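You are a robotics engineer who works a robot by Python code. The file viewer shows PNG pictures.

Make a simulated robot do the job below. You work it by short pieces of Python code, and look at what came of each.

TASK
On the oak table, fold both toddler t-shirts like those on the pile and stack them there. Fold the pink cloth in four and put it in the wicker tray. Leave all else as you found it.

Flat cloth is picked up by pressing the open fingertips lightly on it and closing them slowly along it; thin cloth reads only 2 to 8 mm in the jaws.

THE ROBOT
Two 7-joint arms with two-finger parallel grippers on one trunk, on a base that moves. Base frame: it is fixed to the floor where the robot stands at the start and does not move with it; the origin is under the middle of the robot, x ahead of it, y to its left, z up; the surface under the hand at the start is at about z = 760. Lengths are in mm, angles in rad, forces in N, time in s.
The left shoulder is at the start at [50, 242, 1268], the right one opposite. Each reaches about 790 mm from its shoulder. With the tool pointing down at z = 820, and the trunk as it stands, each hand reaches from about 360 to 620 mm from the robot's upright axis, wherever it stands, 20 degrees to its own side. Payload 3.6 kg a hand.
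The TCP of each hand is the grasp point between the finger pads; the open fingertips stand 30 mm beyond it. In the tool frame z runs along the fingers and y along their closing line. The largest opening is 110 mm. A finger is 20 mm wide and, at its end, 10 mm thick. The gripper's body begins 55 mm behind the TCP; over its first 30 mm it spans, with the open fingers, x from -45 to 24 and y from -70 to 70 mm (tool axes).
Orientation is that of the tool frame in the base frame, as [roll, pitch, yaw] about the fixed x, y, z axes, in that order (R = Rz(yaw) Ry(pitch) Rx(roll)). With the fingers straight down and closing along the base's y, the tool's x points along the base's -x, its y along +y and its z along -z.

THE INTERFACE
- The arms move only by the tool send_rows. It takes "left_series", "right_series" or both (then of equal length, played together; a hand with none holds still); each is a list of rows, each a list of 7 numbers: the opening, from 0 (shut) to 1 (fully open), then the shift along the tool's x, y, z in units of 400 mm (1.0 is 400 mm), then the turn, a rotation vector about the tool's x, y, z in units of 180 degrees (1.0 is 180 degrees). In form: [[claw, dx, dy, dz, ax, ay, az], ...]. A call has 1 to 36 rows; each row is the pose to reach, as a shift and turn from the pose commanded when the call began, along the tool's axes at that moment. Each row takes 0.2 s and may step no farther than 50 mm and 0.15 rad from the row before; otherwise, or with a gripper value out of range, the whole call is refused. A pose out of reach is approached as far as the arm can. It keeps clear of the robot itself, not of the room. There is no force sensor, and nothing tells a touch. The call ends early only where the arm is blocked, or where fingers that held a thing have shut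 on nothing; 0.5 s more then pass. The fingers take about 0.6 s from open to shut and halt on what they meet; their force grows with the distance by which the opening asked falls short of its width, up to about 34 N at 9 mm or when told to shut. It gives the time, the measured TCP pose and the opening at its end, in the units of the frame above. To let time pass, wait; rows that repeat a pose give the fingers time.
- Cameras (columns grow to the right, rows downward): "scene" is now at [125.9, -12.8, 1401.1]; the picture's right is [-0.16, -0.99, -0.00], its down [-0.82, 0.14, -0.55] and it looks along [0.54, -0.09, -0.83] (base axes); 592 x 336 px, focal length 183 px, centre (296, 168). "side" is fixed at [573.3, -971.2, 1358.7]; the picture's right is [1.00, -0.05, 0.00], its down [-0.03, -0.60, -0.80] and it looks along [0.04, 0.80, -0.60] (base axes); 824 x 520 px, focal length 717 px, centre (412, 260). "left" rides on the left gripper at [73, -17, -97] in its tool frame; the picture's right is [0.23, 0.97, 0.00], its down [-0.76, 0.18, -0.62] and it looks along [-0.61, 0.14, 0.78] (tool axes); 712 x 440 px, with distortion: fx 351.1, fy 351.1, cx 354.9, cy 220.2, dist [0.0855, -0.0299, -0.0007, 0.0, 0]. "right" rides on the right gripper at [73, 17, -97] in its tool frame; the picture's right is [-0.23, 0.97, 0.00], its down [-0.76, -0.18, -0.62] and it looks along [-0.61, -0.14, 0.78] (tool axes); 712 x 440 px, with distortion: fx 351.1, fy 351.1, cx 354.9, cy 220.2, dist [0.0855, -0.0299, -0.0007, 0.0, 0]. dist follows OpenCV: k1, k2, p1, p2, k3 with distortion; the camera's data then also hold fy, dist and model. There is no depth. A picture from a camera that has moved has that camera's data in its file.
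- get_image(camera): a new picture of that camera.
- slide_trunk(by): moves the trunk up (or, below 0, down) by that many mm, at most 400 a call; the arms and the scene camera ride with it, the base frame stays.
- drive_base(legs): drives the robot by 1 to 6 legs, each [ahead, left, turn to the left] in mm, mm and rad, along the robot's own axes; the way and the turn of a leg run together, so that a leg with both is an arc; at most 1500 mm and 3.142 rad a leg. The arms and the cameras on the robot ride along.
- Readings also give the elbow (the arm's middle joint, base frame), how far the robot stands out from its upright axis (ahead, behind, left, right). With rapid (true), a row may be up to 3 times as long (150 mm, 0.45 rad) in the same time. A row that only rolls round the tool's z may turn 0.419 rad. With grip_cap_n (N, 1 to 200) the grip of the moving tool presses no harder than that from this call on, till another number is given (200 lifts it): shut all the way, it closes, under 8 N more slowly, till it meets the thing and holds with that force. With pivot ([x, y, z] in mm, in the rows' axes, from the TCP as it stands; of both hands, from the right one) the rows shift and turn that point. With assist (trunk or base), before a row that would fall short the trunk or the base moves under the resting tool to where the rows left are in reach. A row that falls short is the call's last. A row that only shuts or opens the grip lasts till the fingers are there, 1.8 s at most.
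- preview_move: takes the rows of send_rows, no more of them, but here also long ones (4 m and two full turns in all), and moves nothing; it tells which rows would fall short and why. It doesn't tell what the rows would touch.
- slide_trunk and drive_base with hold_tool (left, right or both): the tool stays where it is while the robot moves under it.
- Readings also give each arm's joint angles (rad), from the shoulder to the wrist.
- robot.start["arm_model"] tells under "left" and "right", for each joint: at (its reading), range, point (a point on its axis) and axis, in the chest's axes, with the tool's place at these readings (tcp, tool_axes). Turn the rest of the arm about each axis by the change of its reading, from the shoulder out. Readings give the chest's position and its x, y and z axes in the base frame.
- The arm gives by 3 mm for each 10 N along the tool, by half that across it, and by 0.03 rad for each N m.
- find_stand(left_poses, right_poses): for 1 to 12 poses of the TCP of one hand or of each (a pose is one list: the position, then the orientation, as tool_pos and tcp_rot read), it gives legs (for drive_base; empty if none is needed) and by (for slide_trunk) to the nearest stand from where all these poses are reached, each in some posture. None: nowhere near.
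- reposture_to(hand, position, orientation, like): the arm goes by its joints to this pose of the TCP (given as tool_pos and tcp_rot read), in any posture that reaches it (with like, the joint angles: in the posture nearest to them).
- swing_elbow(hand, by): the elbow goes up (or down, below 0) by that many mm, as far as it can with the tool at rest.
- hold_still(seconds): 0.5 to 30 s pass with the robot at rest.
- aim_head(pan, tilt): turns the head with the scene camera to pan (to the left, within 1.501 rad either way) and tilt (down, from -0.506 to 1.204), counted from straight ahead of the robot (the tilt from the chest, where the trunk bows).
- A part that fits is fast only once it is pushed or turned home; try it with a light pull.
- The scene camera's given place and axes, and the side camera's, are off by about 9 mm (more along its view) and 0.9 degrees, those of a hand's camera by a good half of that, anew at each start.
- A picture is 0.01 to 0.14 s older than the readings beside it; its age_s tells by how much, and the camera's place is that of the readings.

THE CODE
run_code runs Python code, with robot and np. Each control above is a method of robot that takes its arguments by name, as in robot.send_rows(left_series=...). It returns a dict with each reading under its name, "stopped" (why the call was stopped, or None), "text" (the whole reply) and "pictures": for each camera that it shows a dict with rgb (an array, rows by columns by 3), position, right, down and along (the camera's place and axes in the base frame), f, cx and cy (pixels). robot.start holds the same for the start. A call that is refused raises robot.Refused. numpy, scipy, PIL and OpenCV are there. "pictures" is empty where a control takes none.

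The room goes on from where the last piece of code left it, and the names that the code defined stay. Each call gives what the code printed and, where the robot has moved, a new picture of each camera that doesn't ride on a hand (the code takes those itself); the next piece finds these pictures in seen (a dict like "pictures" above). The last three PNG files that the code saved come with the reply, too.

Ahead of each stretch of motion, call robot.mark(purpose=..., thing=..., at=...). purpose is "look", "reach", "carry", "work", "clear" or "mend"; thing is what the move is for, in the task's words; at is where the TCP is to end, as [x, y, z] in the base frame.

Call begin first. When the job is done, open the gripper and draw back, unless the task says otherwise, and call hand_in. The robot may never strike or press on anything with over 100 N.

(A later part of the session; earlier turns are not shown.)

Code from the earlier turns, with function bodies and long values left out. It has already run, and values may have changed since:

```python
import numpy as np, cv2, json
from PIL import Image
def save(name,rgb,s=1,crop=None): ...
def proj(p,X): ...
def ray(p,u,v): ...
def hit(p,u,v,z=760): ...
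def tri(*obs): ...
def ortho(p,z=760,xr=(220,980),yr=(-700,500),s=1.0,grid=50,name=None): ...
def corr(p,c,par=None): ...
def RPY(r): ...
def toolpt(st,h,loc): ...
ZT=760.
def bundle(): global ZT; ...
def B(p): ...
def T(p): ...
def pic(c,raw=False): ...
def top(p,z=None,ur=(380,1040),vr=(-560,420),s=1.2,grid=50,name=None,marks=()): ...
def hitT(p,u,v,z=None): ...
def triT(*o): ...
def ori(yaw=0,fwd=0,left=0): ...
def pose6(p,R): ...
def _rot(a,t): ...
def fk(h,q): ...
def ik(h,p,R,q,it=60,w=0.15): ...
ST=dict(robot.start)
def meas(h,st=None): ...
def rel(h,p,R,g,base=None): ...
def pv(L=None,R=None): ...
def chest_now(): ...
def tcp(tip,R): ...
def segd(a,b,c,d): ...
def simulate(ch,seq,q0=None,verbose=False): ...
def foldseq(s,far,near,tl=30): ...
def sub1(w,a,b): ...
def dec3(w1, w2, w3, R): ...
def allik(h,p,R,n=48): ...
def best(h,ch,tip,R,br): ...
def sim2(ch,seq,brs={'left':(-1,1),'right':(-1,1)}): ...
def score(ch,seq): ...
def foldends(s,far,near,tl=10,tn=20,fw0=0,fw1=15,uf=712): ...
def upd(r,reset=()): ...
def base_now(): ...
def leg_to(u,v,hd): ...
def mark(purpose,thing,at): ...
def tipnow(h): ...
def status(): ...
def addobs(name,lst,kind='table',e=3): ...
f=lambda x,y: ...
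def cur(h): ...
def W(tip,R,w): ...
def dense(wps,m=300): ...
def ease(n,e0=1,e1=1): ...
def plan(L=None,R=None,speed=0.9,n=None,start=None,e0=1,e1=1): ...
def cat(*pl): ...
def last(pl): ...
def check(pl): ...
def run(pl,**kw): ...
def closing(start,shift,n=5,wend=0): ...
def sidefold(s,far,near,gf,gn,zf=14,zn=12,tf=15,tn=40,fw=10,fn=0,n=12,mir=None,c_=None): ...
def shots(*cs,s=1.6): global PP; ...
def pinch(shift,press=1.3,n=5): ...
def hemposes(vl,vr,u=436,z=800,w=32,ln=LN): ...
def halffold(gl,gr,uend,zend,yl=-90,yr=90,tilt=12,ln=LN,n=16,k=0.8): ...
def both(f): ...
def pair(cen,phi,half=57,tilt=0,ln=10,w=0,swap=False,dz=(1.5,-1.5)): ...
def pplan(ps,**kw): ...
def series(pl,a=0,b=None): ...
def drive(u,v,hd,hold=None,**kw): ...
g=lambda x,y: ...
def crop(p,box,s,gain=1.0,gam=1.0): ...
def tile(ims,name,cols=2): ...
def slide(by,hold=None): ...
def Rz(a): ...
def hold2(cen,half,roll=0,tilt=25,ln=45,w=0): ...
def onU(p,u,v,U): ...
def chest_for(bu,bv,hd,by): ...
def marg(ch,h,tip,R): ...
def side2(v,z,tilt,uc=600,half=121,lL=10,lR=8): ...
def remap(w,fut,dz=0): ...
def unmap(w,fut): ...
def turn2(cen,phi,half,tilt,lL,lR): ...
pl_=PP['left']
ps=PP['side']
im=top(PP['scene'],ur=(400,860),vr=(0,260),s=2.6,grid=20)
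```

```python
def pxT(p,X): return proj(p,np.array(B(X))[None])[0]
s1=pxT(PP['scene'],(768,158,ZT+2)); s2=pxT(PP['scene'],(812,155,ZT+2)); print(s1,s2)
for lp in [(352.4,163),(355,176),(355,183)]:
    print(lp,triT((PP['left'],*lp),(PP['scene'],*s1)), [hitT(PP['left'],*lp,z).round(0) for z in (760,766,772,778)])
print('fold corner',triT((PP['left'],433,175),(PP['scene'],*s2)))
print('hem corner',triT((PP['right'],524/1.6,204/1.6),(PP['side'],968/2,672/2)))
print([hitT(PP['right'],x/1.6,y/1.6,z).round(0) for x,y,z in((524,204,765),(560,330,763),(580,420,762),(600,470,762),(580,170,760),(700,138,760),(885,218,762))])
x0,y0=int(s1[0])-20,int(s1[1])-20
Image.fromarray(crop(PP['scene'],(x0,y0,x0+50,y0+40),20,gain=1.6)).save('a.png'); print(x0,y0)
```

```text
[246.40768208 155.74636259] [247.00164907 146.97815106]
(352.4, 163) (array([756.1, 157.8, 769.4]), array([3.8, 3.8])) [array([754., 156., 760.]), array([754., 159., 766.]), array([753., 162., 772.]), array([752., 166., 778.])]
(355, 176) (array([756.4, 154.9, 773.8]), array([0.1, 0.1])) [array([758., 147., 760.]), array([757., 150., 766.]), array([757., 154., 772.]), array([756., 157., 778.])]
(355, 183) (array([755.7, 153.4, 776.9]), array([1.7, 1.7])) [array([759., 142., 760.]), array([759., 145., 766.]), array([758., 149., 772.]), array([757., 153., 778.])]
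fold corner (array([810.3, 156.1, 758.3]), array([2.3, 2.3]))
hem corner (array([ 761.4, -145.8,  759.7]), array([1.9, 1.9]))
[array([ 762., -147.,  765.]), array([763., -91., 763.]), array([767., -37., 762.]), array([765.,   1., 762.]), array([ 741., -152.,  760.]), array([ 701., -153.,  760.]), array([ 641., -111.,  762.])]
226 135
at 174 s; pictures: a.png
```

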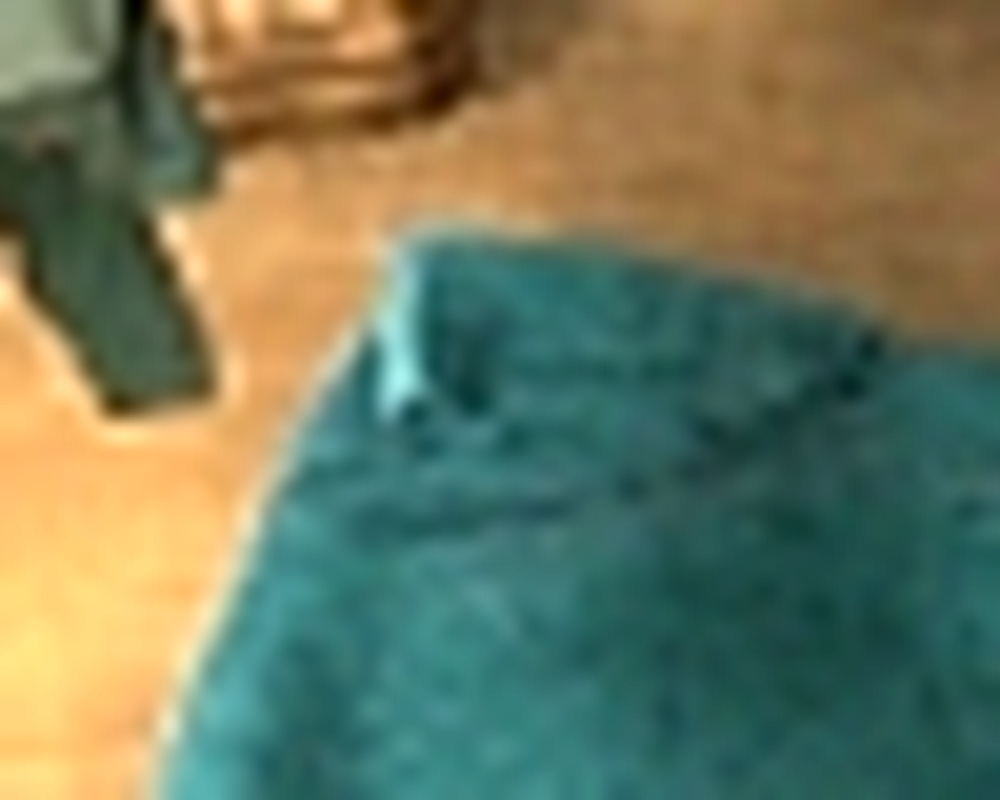

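```python
RL=ori(-10,0,0); RR=ori(90,0,0)
pl=plan(L=[W((760,165,812),ori(-35,0,0),34),W((766,153,788),RL,34),W((766,152,768),RL,34)],
        R=[W((751,-137,790),RR,28),W((752,-135,757.5),RR,28)])
if check(pl):
    mark('reach','teal t-shirt far cuff and hem corner',(766,152,798))
    run(pl); status(); shots('left','right')
```

```text
[13 rows] every row is in reach
t 177.4 base [159.7  46.2   0.4] chest [ 214.   47. 1190.] tilt 0.145 trunk [-304.0, 459.0]
 left: tip [765.6 151.3 767.9] off [-0.4 -0.6 -0.1] ang 0.3 w 32.5 q [ 1.29  0.09 -1.35  0.68  1.64 -1.61  0.91] el [ 521.  286. 1062.]
 right: tip [ 752.1 -135.3  759.9] off [ 0.1 -0.3  2.4] ang 0.2 w 26.4 q [ 1.07  0.26 -0.92  0.93  1.4  -1.84 -0.51] el [ 490. -251. 1016.]
at 177 s; pictures: scene, side, a.png, b.png
```

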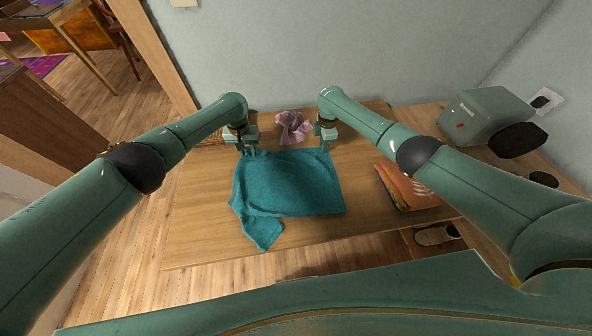

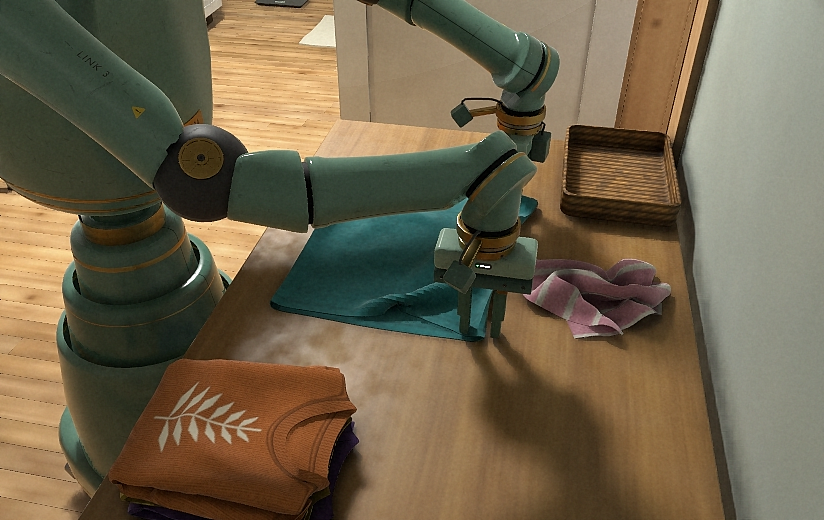

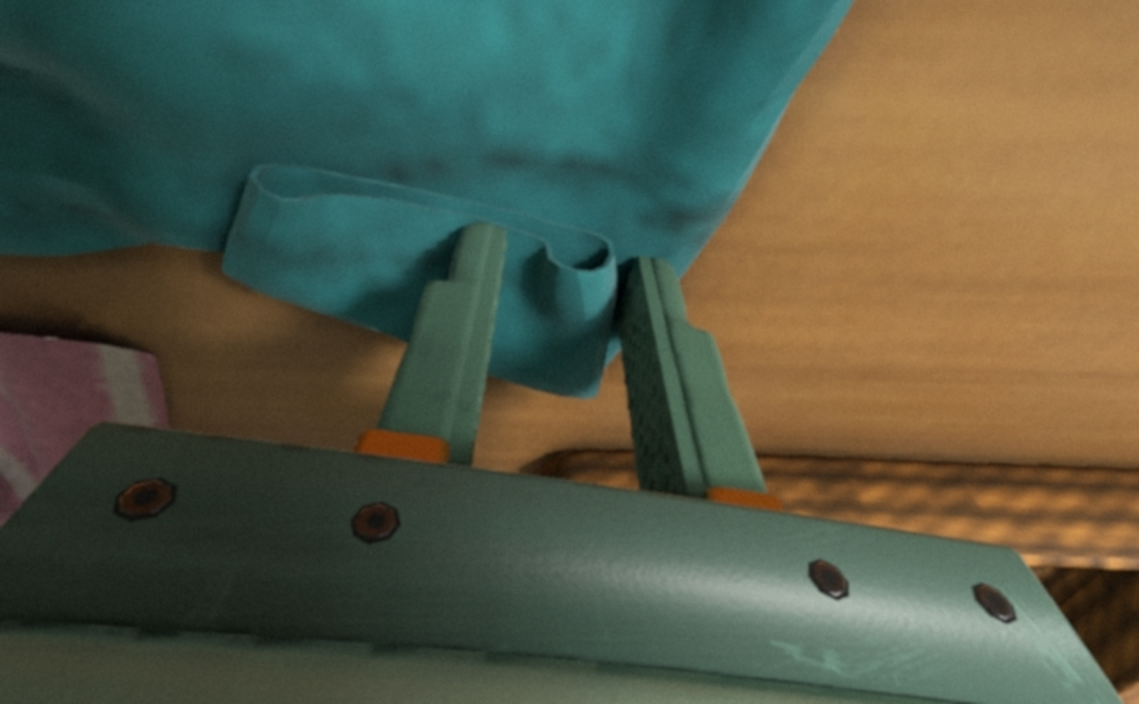

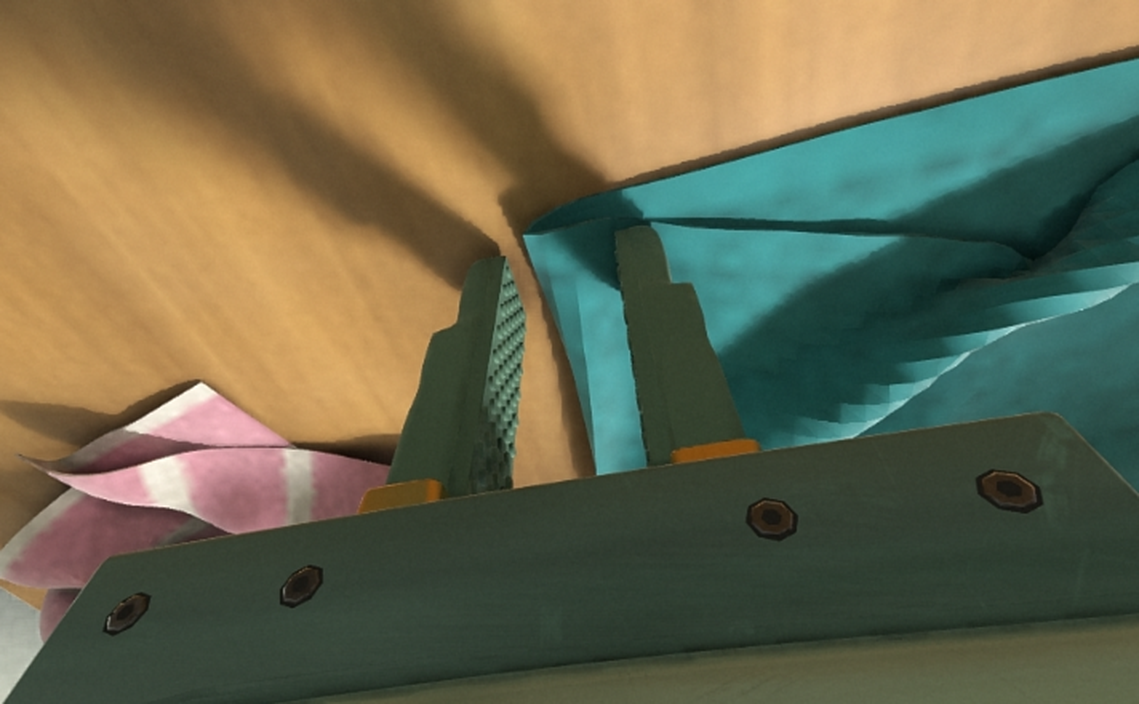

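```python
pinch({'left':(2,3,0),'right':(-6,0,0)}); status(); shots('left','right')
```

```text
{'left': 2.7, 'right': 2.5}
t 179.0 base [159.7  46.2   0.4] chest [ 214.   47. 1190.] tilt 0.145 trunk [-304.0, 459.0]
 left: tip [767.7 154.7 768. ] off [-0.2 -0.2 -0. ] ang 0.4 w 2.7 q [ 1.29  0.08 -1.35  0.66  1.65 -1.61  0.89] el [ 521.  285. 1063.]
 right: tip [ 746.  -135.7  760. ] off [-0.1 -0.7  1.4] ang 0.2 w 2.5 q [ 1.05  0.28 -0.92  0.99  1.4  -1.86 -0.47] el [ 484. -258. 1011.]
at 179 s; pictures: scene, side, a.png, b.png
```

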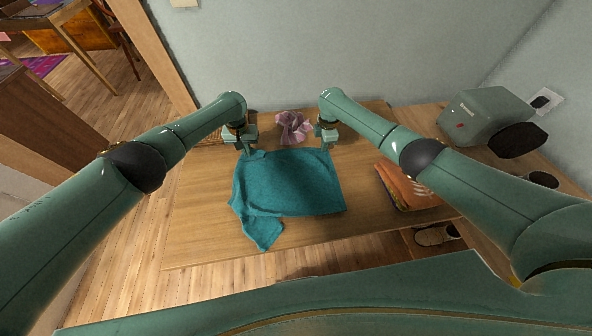

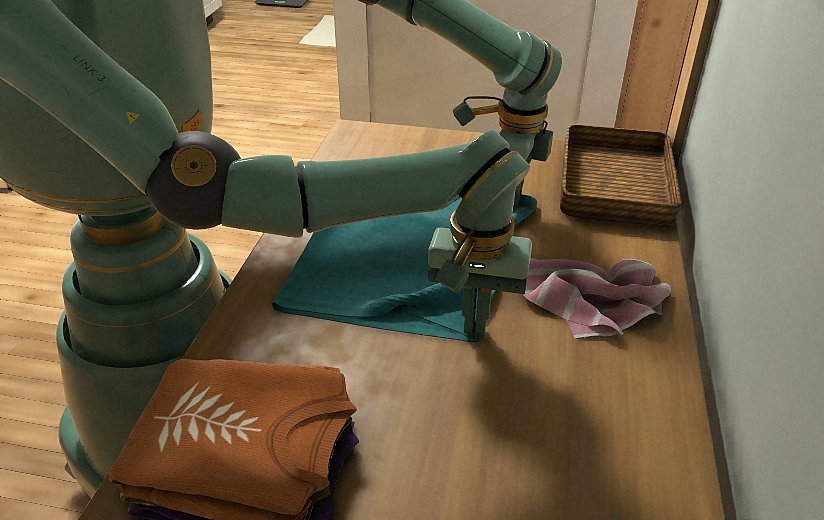

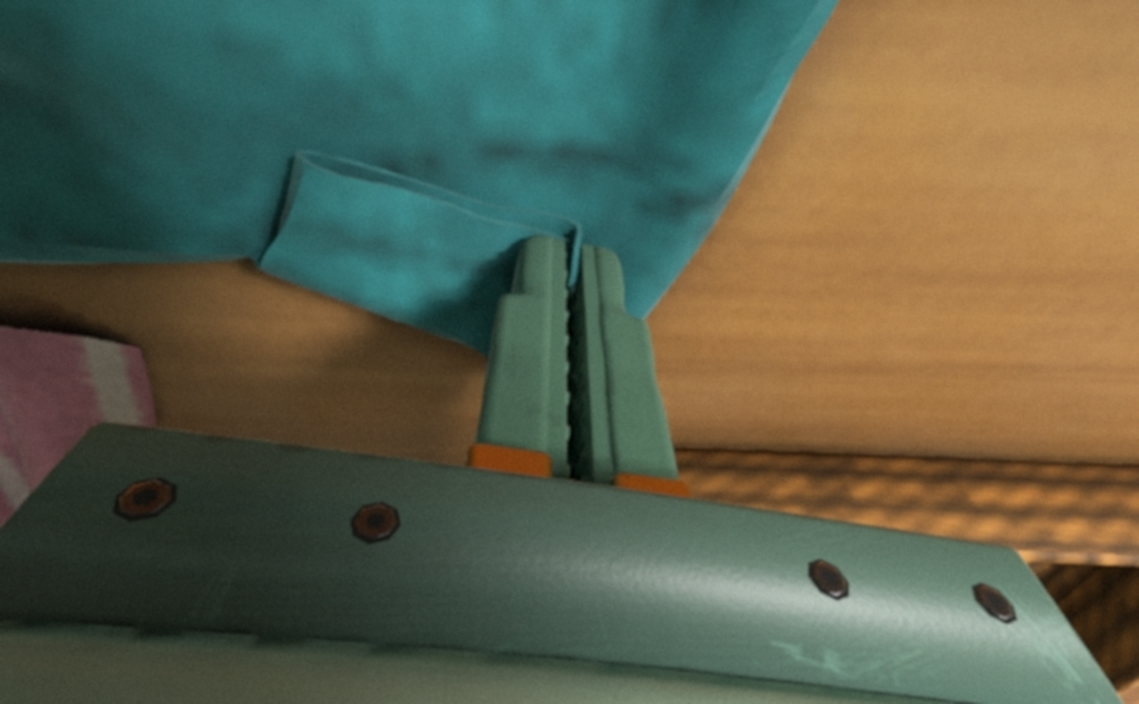

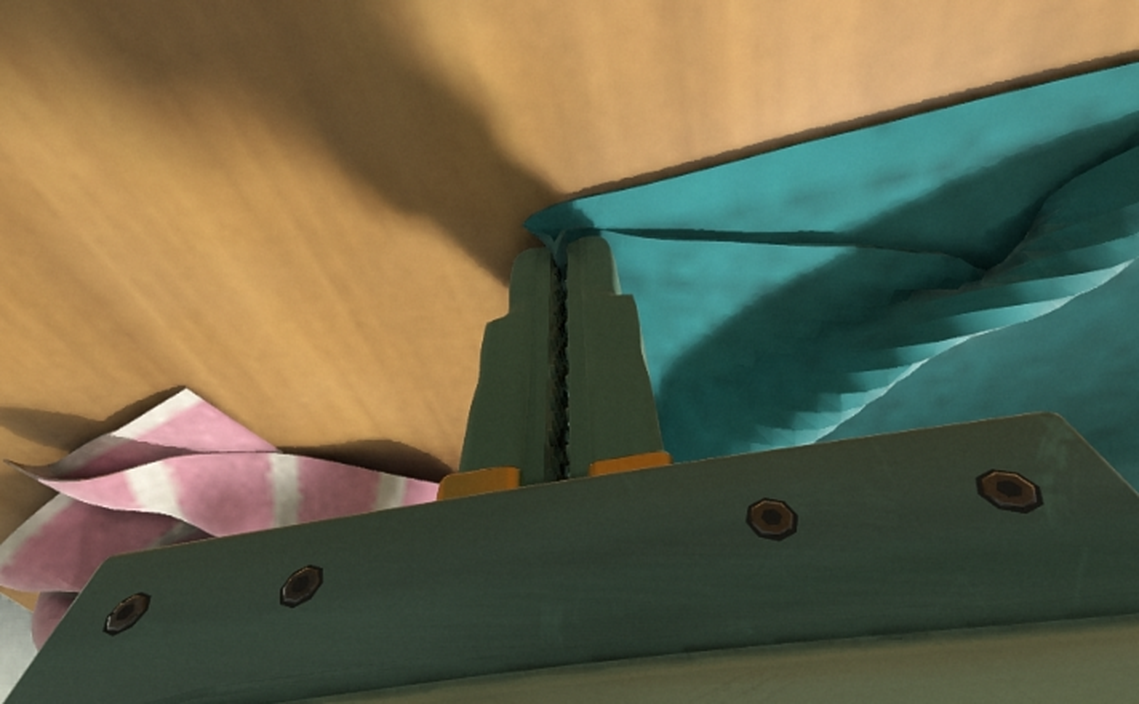

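```python
Lw=[W((772,146,800),ori(-6,0,0),0),W((765,134,845),ori(0,0,0),0),W((725,128,868),ori(8,3,0),0),W((665,125,866),ori(15,7,0),0),W((610,124,824),ori(22,12,0),0),W((583,124,ZT+24),ori(25,15,0),0)]
pL=plan(L=Lw,n=14)
g=cur('right')[0]; r=(g[0]-657)/2; pr=[]
for t in ease(14):
    t2=np.clip((t-0.12)/0.88,0,1); a=np.pi*t2
    pr.append((np.array([g[0]-r*(1-np.cos(a)),g[1]-6*min(1,3*t),g[2]+(ZT+19-g[2])*t2+r*0.85*np.sin(a)+3*min(1,8*t)*(1-t2)]),ori(90,38*t2,0),0.))
pl={'left':pL['left'],'right':pr}
for a,b in zip(pl['left'],pl['right']): print(a[0].round(0),b[0].round(0))
if check(pl):
    mark('work','teal t-shirt: fold far side in',(583,124,ZT+53))
    run(pl); status(); shots('left','right','topscene')
```

```text
[771. 151. 781.] [ 746. -136.  760.]
[772. 145. 805.] [ 746. -137.  762.]
[769. 138. 829.] [ 744. -139.  774.]
[761. 133. 850.] [ 739. -140.  785.]
[742. 130. 864.] [ 731. -141.  794.]
[718. 127. 868.] [ 720. -141.  801.]
[694. 126. 867.] [ 709. -141.  806.]
[670. 125. 866.] [ 696. -141.  807.]
[647. 125. 859.] [ 684. -141.  806.]
[628. 124. 844.] [ 673. -141.  802.]
[612. 124. 826.] [ 665. -141.  795.]
[597. 124. 806.] [ 659. -141.  787.]
[587. 124. 790.] [ 657. -141.  780.]
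[583. 124. 781.] [ 657. -141.  776.]
[14 rows] every row is in reach
t 182.2 base [159.7  46.2   0.4] chest [ 213.   47. 1191.] tilt 0.144 trunk [-304.0, 459.0]
 left: tip [582.7 123.  782. ] off [-0.3 -1.   0.6] ang 0.1 w 2.7 q [ 1.2   0.48 -1.65  1.94  1.3  -1.74  2.52] el [ 484.  406. 1042.]
 right: tip [ 656.5 -141.5  777.1] off [-0.6 -0.4  0.6] ang 0.3 w 2.5 q [ 0.57  0.7  -1.01  1.99  0.58 -1.51 -0.02] el [ 353. -377.  963.]
at 182 s; pictures: scene, side, a.png, b.png, c.png
```

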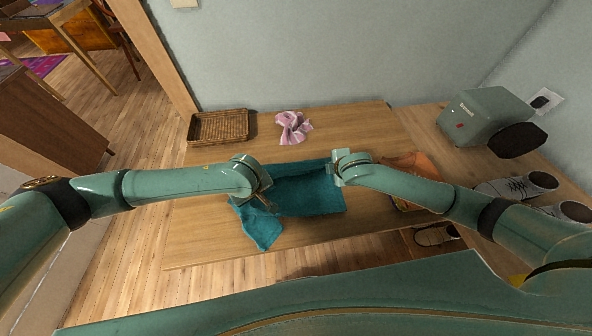

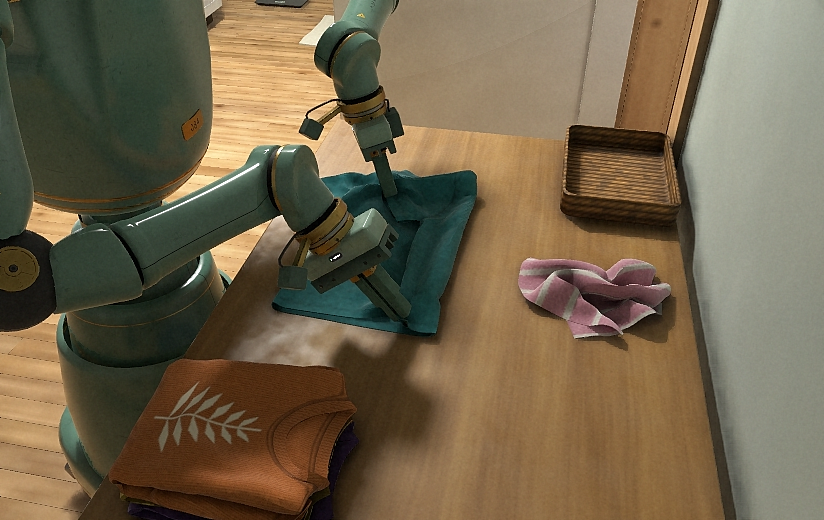

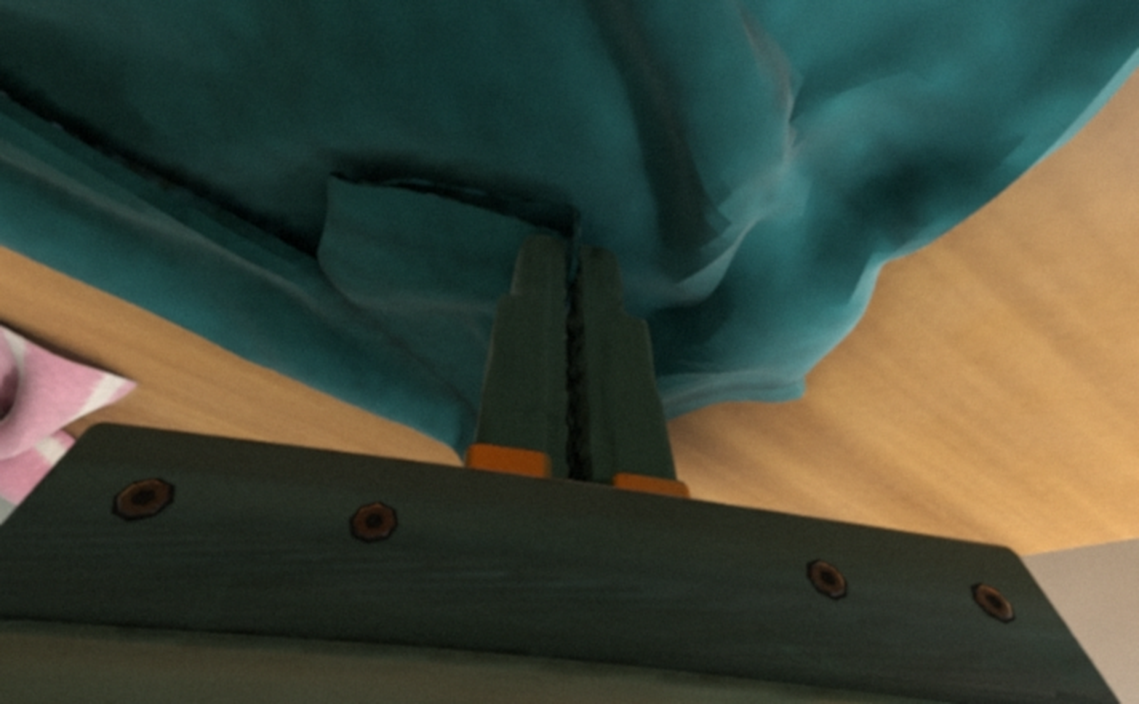

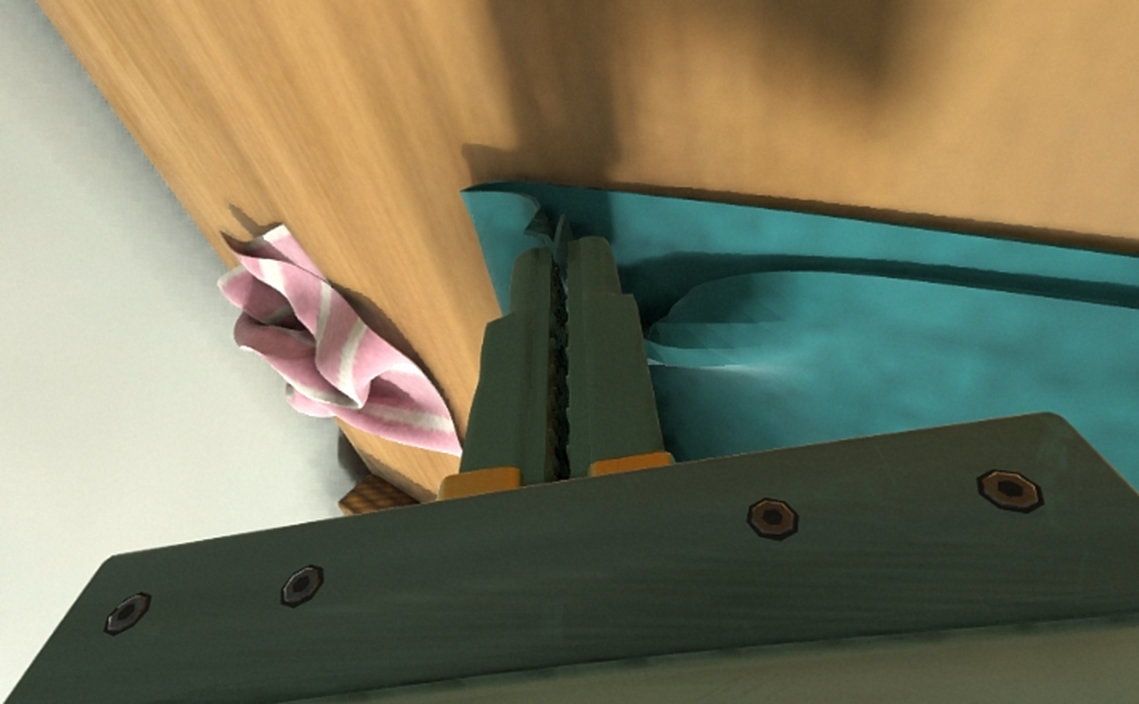

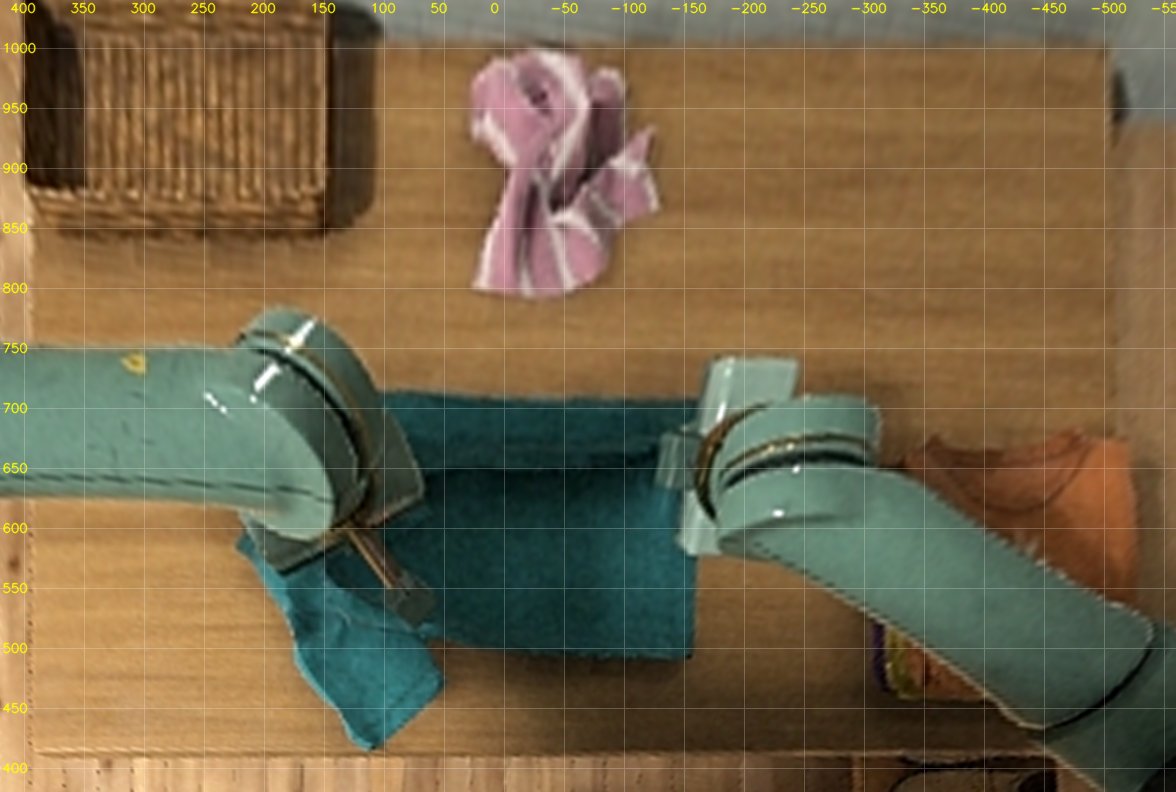

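```python
top(PP['side'],ur=(400,780),vr=(-200,280),s=2.4,name='a.png',z=ZT+8)
Image.fromarray(crop(PP['side'],(260,140,520,360),5,gain=1.4)).save('b.png')
print([hitT(PP['right'],x/1.6,y/1.6,z).round(0) for x,y,z in((463,190,770),(500,315,770),(540,182,760),(1130,257,760))])
print([hitT(PP['left'],x/1.6,y/1.6,z).round(0) for x,y,z in((5,248,768),(230,350,768),(455,452,768),(803,395,768),(880,263,760),(1130,65,760))])
```

```text
[array([ 699., -156.,  770.]), array([ 704., -109.,  770.]), array([ 677., -155.,  760.]), array([ 556., -150.,  760.])]
[array([724., -13., 768.]), array([723.,  58., 768.]), array([721., 159., 768.]), array([580., 219., 768.]), array([536., 191., 760.]), array([480., 178., 760.])]
at 182 s; pictures: a.png, b.png
```

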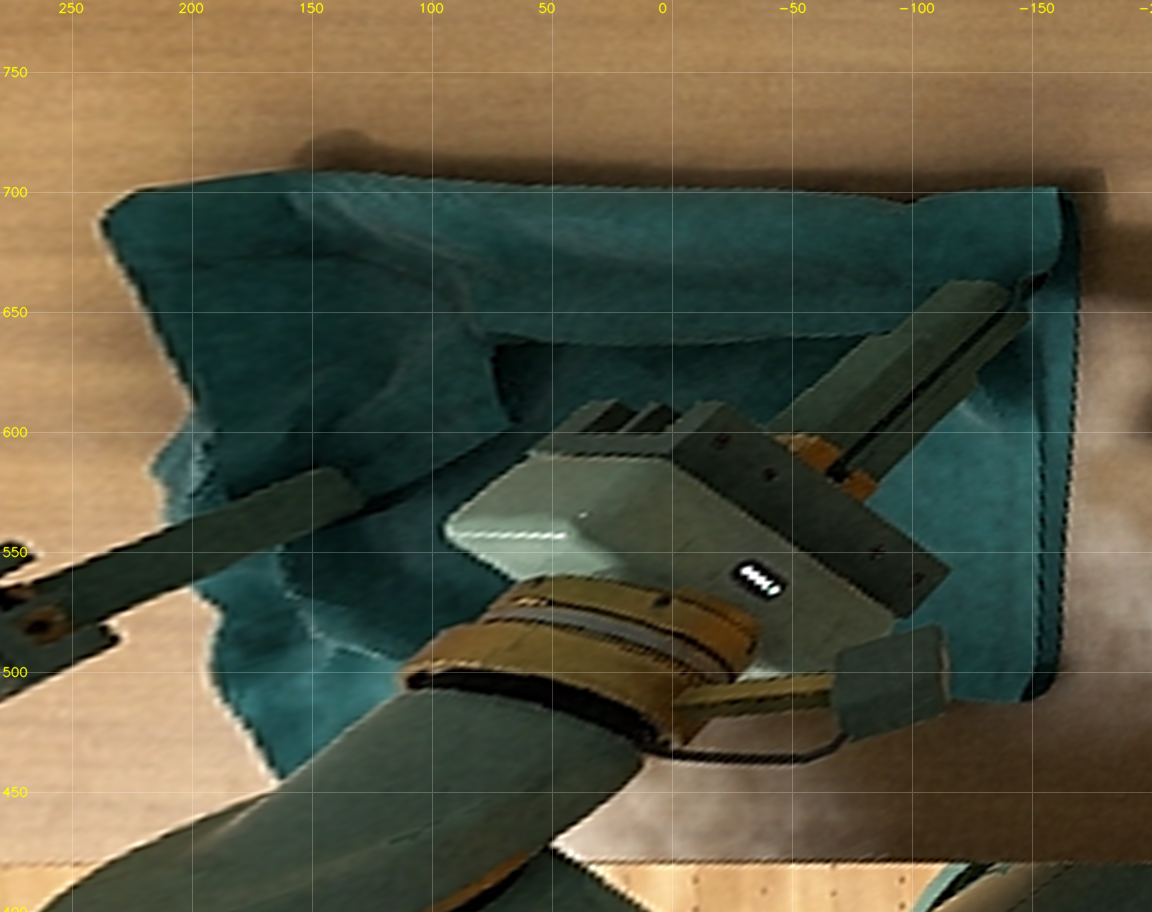

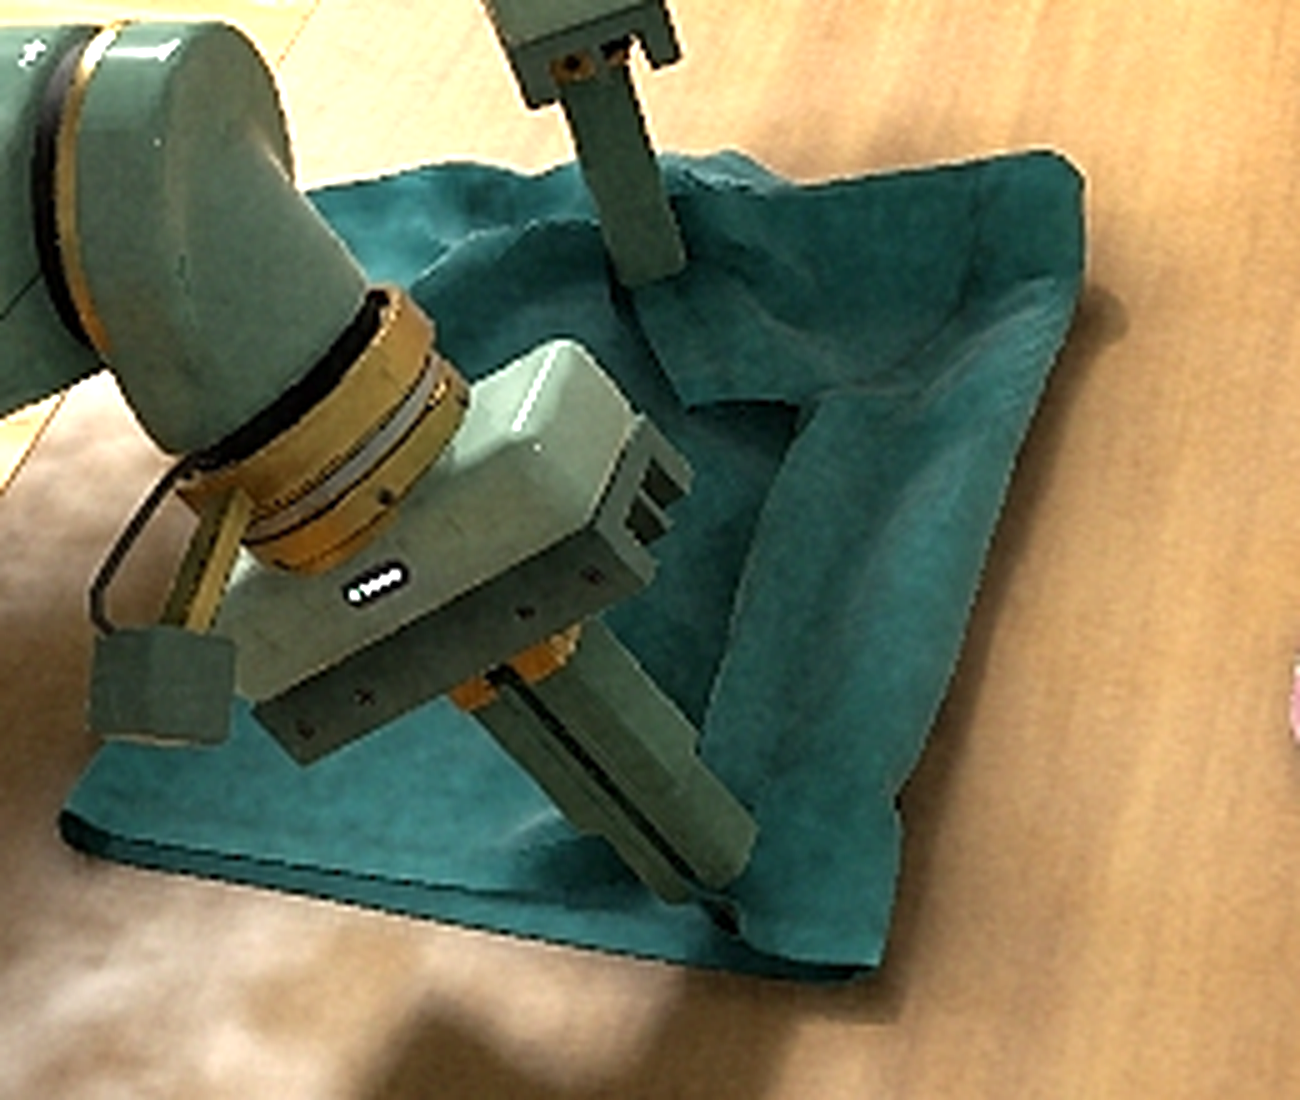

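```python
print(ST.keys())
print({k:v for k,v in ST.items() if 'out' in k or 'stand' in k})
def relz(h,d,w,dz=0):
    t,R,_=cur(h); return W(t-d*R[:,2]+[0,0,dz],R,w)
for f,yl in((0,-90),(-8,-90),(-14,-90),(0,-45),(-10,-45)):
    RL=ori(yl,f,0); RR=ori(90,0,0)
    p1=plan(L=[relz('left',3,20)],R=[relz('right',3,18,3)],n=2)
    p2=plan(L=[relz('left',30,26),W((520,125,835),ori(-35,3,0),30),W((445,112,815),RL,30),W((436,108,765),RL,30)],
            R=[relz('right',28,22,10),W((570,-140,825),ori(90,18,0),26),W((502,-137,805),RR,28),W((498,-135,762),RR,28)],start=last(p1))
    print(f,yl); check(cat(p1,p2))
```

```text
dict_keys(['stopped', 'text', 'clock', 'left_tool_pos', 'left_tcp_rot', 'left_grip_width', 'left_joint angles', 'left_elbow', 'right_tool_pos', 'right_tcp_rot', 'right_grip_width', 'right_joint angles', 'right_elbow', 'trunk travel left (down, up)', 'robot x, y, heading', 'stands out', 'chest position', 'chest axes', 'head pan, tilt', 'pictures', 'arm_model', "left joints allow a turn about the tool's z of", "right joints allow a turn about the tool's z of"])
{'stands out': [510.0, 310.0, 420.0, 500.0], "left joints allow a turn about the tool's z of": [5.76, -0.524], "right joints allow a turn about the tool's z of": [2.793, -4.014]}
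0 -90
[21 rows] every row is in reach
-8 -90
[21 rows] every row is in reach
-14 -90
[21 rows] every row is in reach
0 -45
[15 rows] every row is in reach
-10 -45
[16 rows] every row is in reach
at 182 s; pictures: scene, side
```

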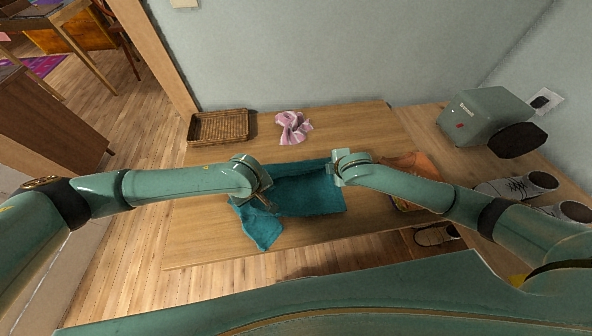

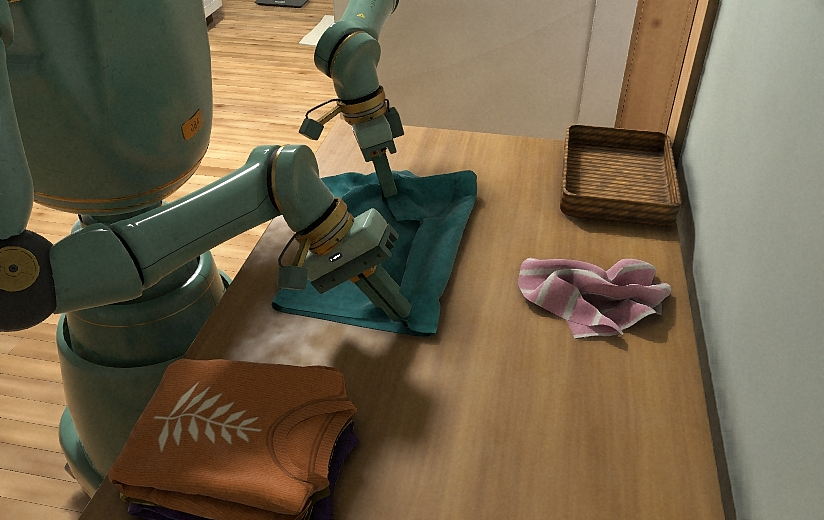

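```python
RL=ori(-60,0,0); RR=ori(90,0,0)
p1=plan(L=[relz('left',3,20)],R=[relz('right',3,18,3)],n=2)
p2=plan(L=[relz('left',30,26),W((520,125,835),ori(-25,3,0),30),W((442,110,805),RL,30)],
        R=[relz('right',28,22,10),W((570,-140,825),ori(90,18,0),26),W((501,-137,800),RR,28)],start=last(p1))
pl=cat(p1,p2)
if check(pl):
    mark('reach','teal t-shirt near cuff and hem corner',(436,108,793))
    run(pl); status(); shots('left','right','topscene')
```

```text
[16 rows] every row is in reach
t 186.0 base [159.7  46.2   0.4] chest [ 213.   47. 1190.] tilt 0.144 trunk [-304.0, 459.0]
 left: tip [441.4 109.3 804.8] off [-0.6 -0.6 -0.2] ang 0.1 w 28.7 q [ 1.23  0.44 -1.74  2.22  1.6  -1.89  1.38] el [ 491.  394. 1045.]
 right: tip [ 500.9 -137.5  800.4] off [-0.2 -0.4  0.4] ang 0.3 w 28.3 q [ 0.64  0.75 -0.98  2.22  1.63 -2.22  0.38] el [ 365. -389.  981.]
at 186 s; pictures: scene, side, a.png, b.png, c.png
```

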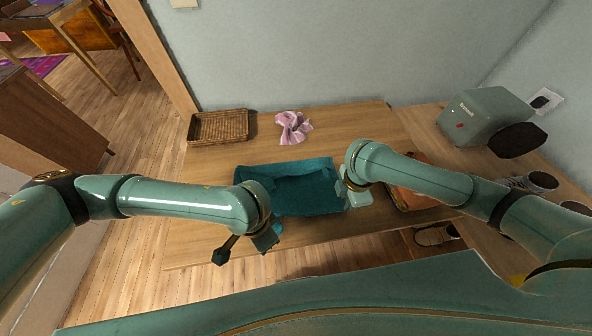

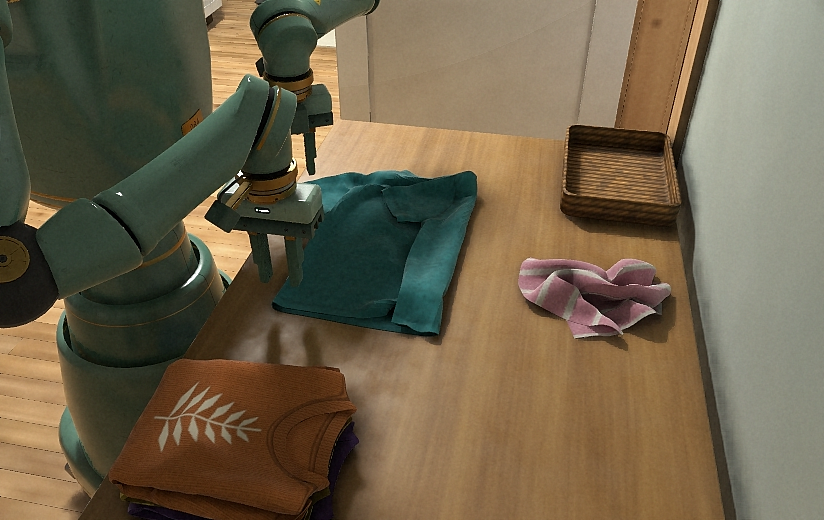

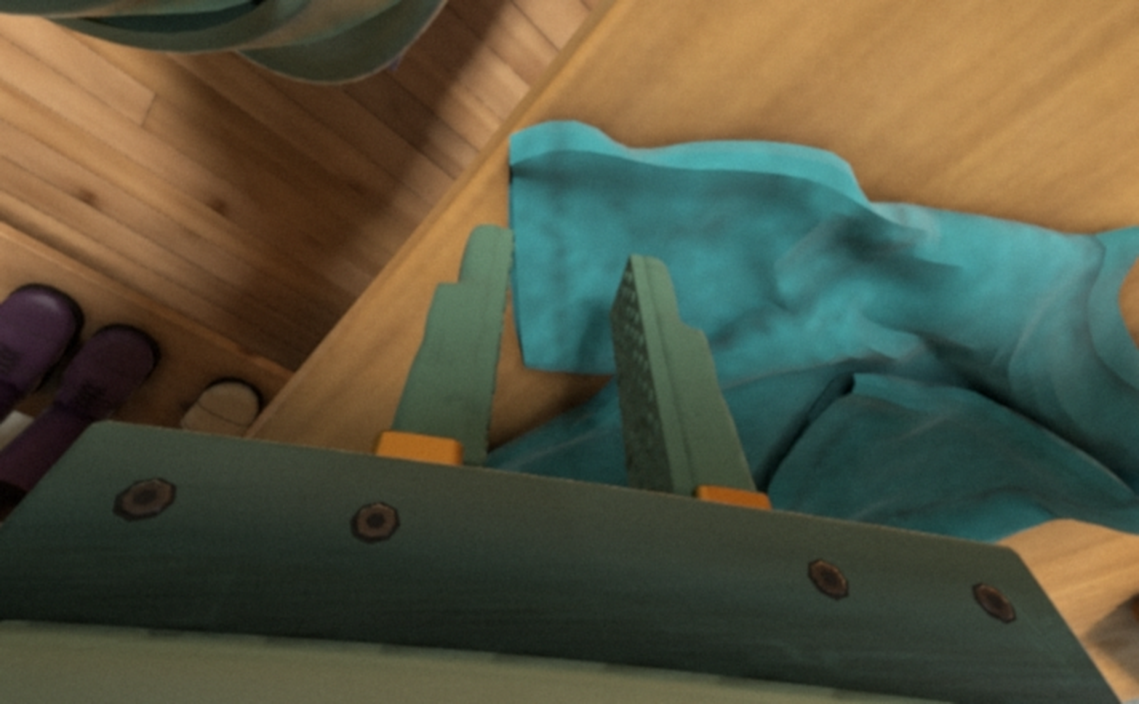

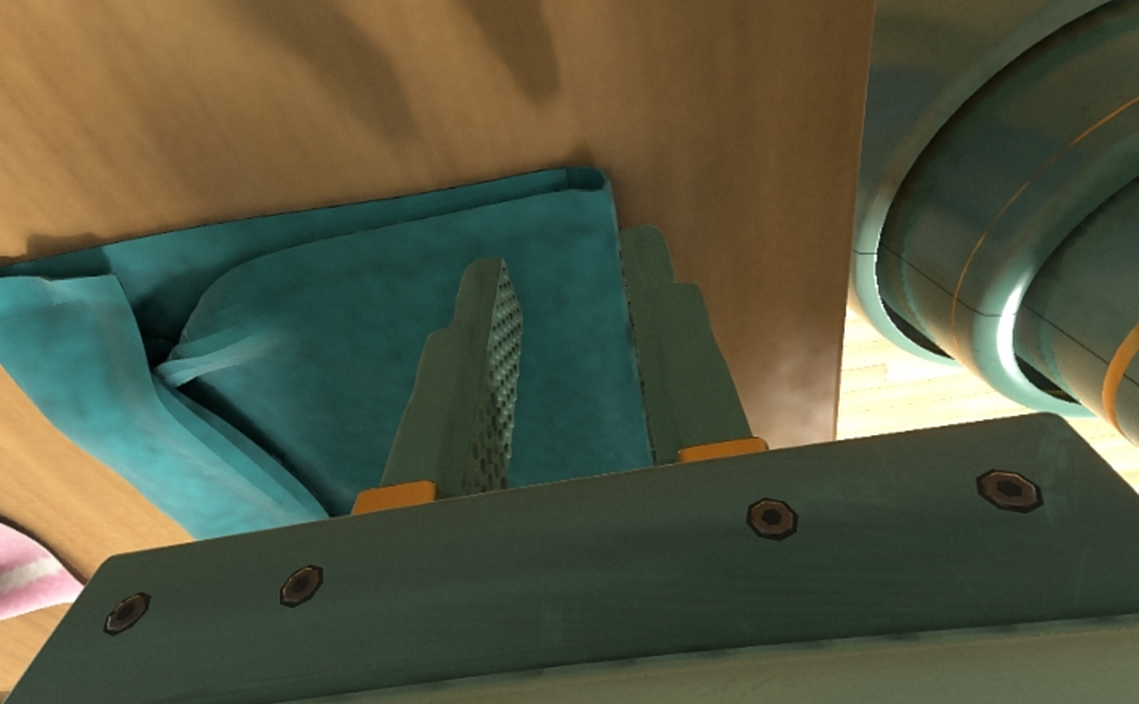

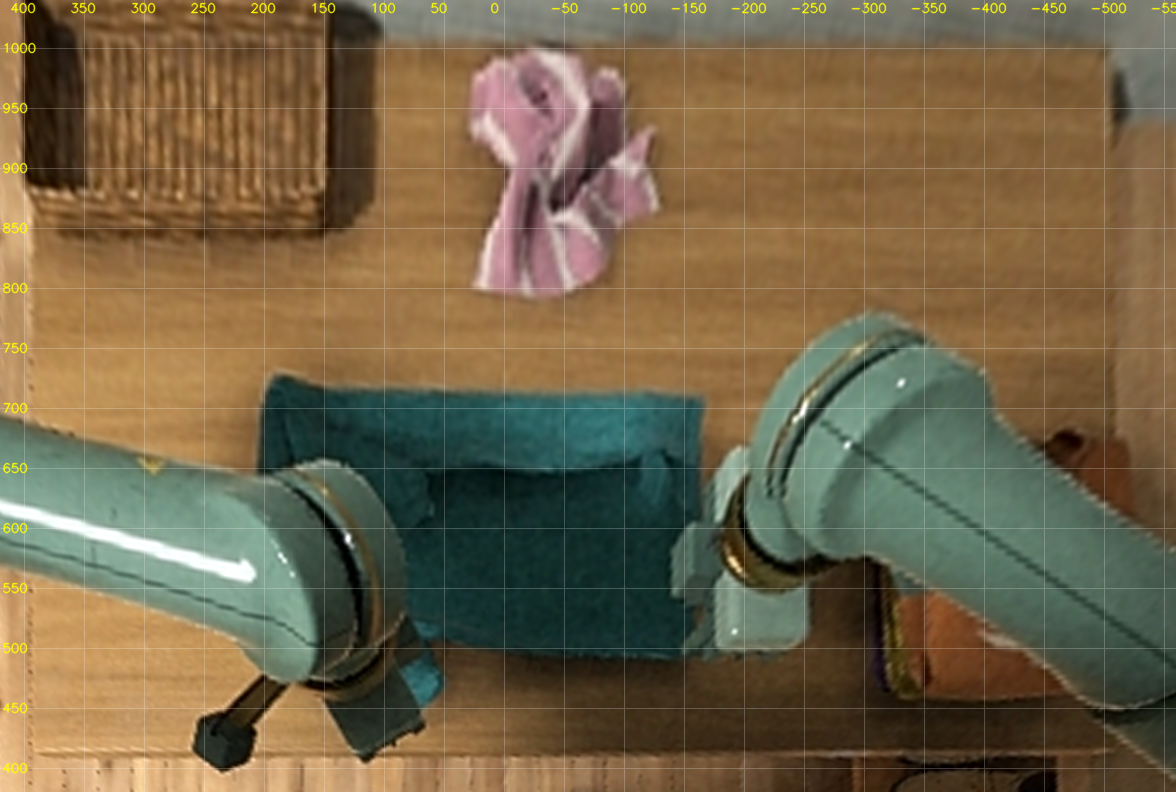

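```python
top(PP['left'],ur=(390,660),vr=(0,260),s=3.4,grid=20,name='a.png',z=ZT+4)
top(PP['right'],ur=(440,740),vr=(-200,20),s=3.2,grid=20,name='b.png',z=ZT+4);
```

```text
at 186 s; pictures: a.png, b.png
```

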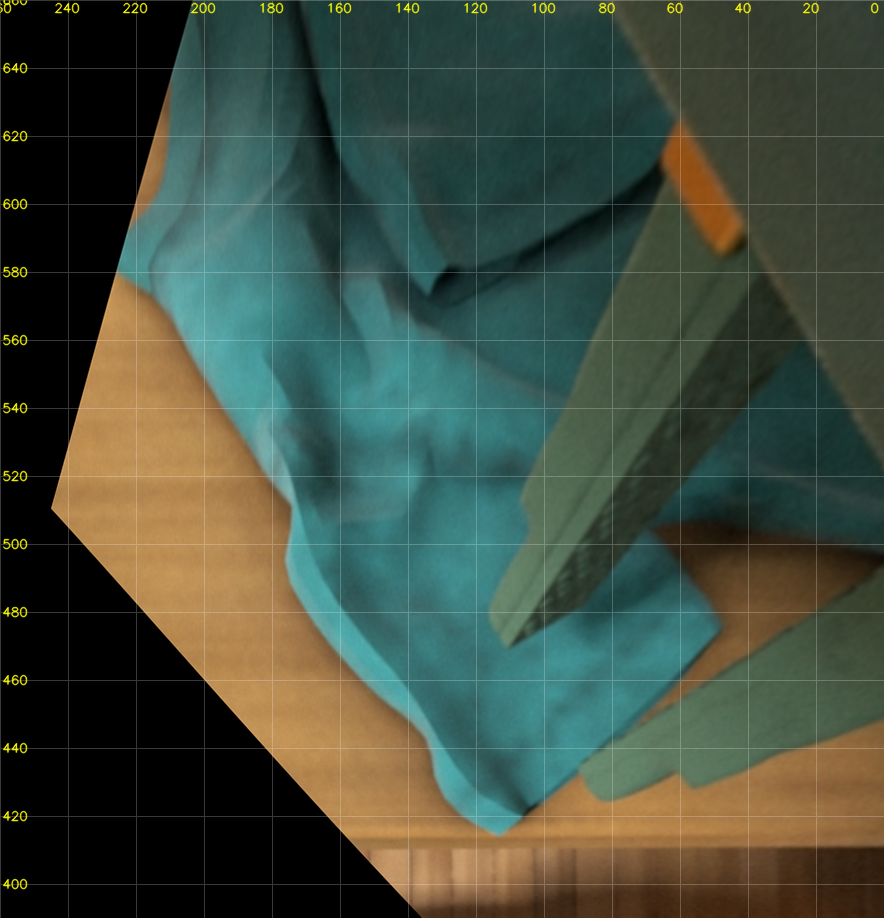

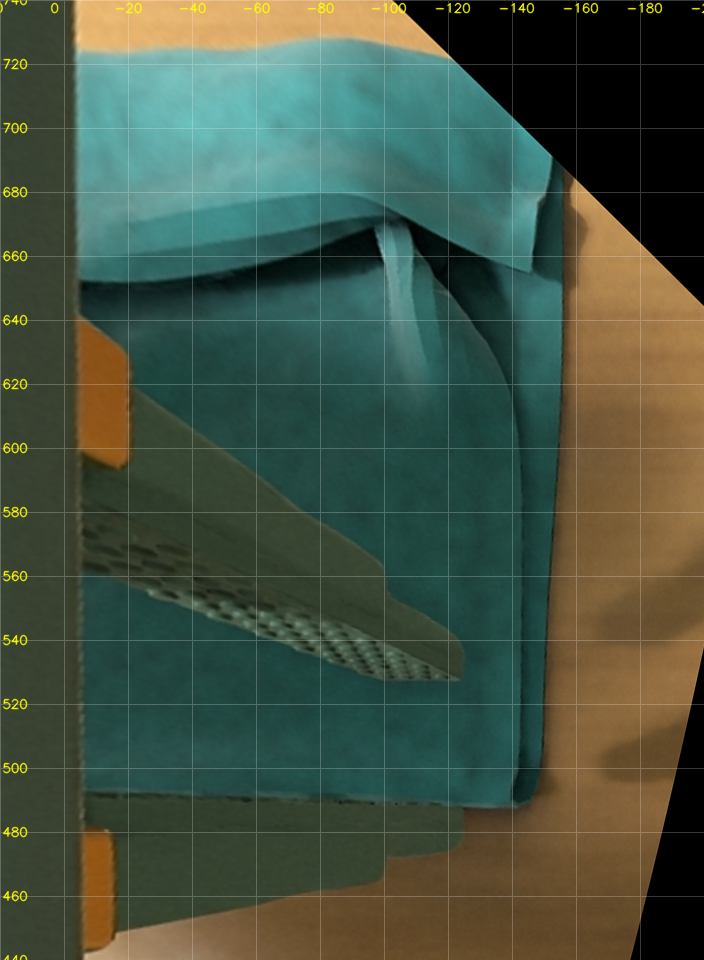

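```python
RL=ori(-50,0,0)
pl=plan(L=[W((433,109,780),RL,30),W((432,109,759.5),RL,30)],R=[W((498,-131,778),RR,28),W((497,-130,757),RR,28)],n=4)
if check(pl):
    run(pl); status()
    pinch({'left':(4,3.4,0),'right':(6,0,0)}); status(); shots('left','right')
```

```text
[4 rows] every row is in reach
t 187.4 base [159.7  46.2   0.4] chest [ 212.   47. 1191.] tilt 0.143 trunk [-304.0, 459.0]
 left: tip [431.6 108.7 762.1] off [-0.5 -0.4  2.6] ang 0.3 w 28.7 q [ 1.12  0.43 -1.78  2.15  1.44 -1.84  1.5 ] el [ 474.  392. 1018.]
 right: tip [ 497.  -130.4  760.5] off [-0.3 -0.3  3.5] ang 0.5 w 28.1 q [ 0.54  0.7  -0.97  2.13  1.45 -2.13  0.25] el [ 346. -376.  959.]
{'left': 2.9, 'right': 2.7}
t 189.0 base [159.7  46.2   0.4] chest [ 213.   47. 1190.] tilt 0.144 trunk [-304.0, 459.0]
 left: tip [435.4 111.4 762.3] off [-0.7 -1.   1.5] ang 0.3 w 2.9 q [ 1.13  0.44 -1.78  2.15  1.44 -1.83  1.49] el [ 474.  395. 1019.]
 right: tip [ 502.4 -130.5  760.7] off [-0.6 -0.5  1.5] ang 0.3 w 2.7 q [ 0.55  0.69 -0.96  2.12  1.46 -2.13  0.24] el [ 349. -376.  960.]
at 189 s; pictures: scene, side, a.png, b.png
```

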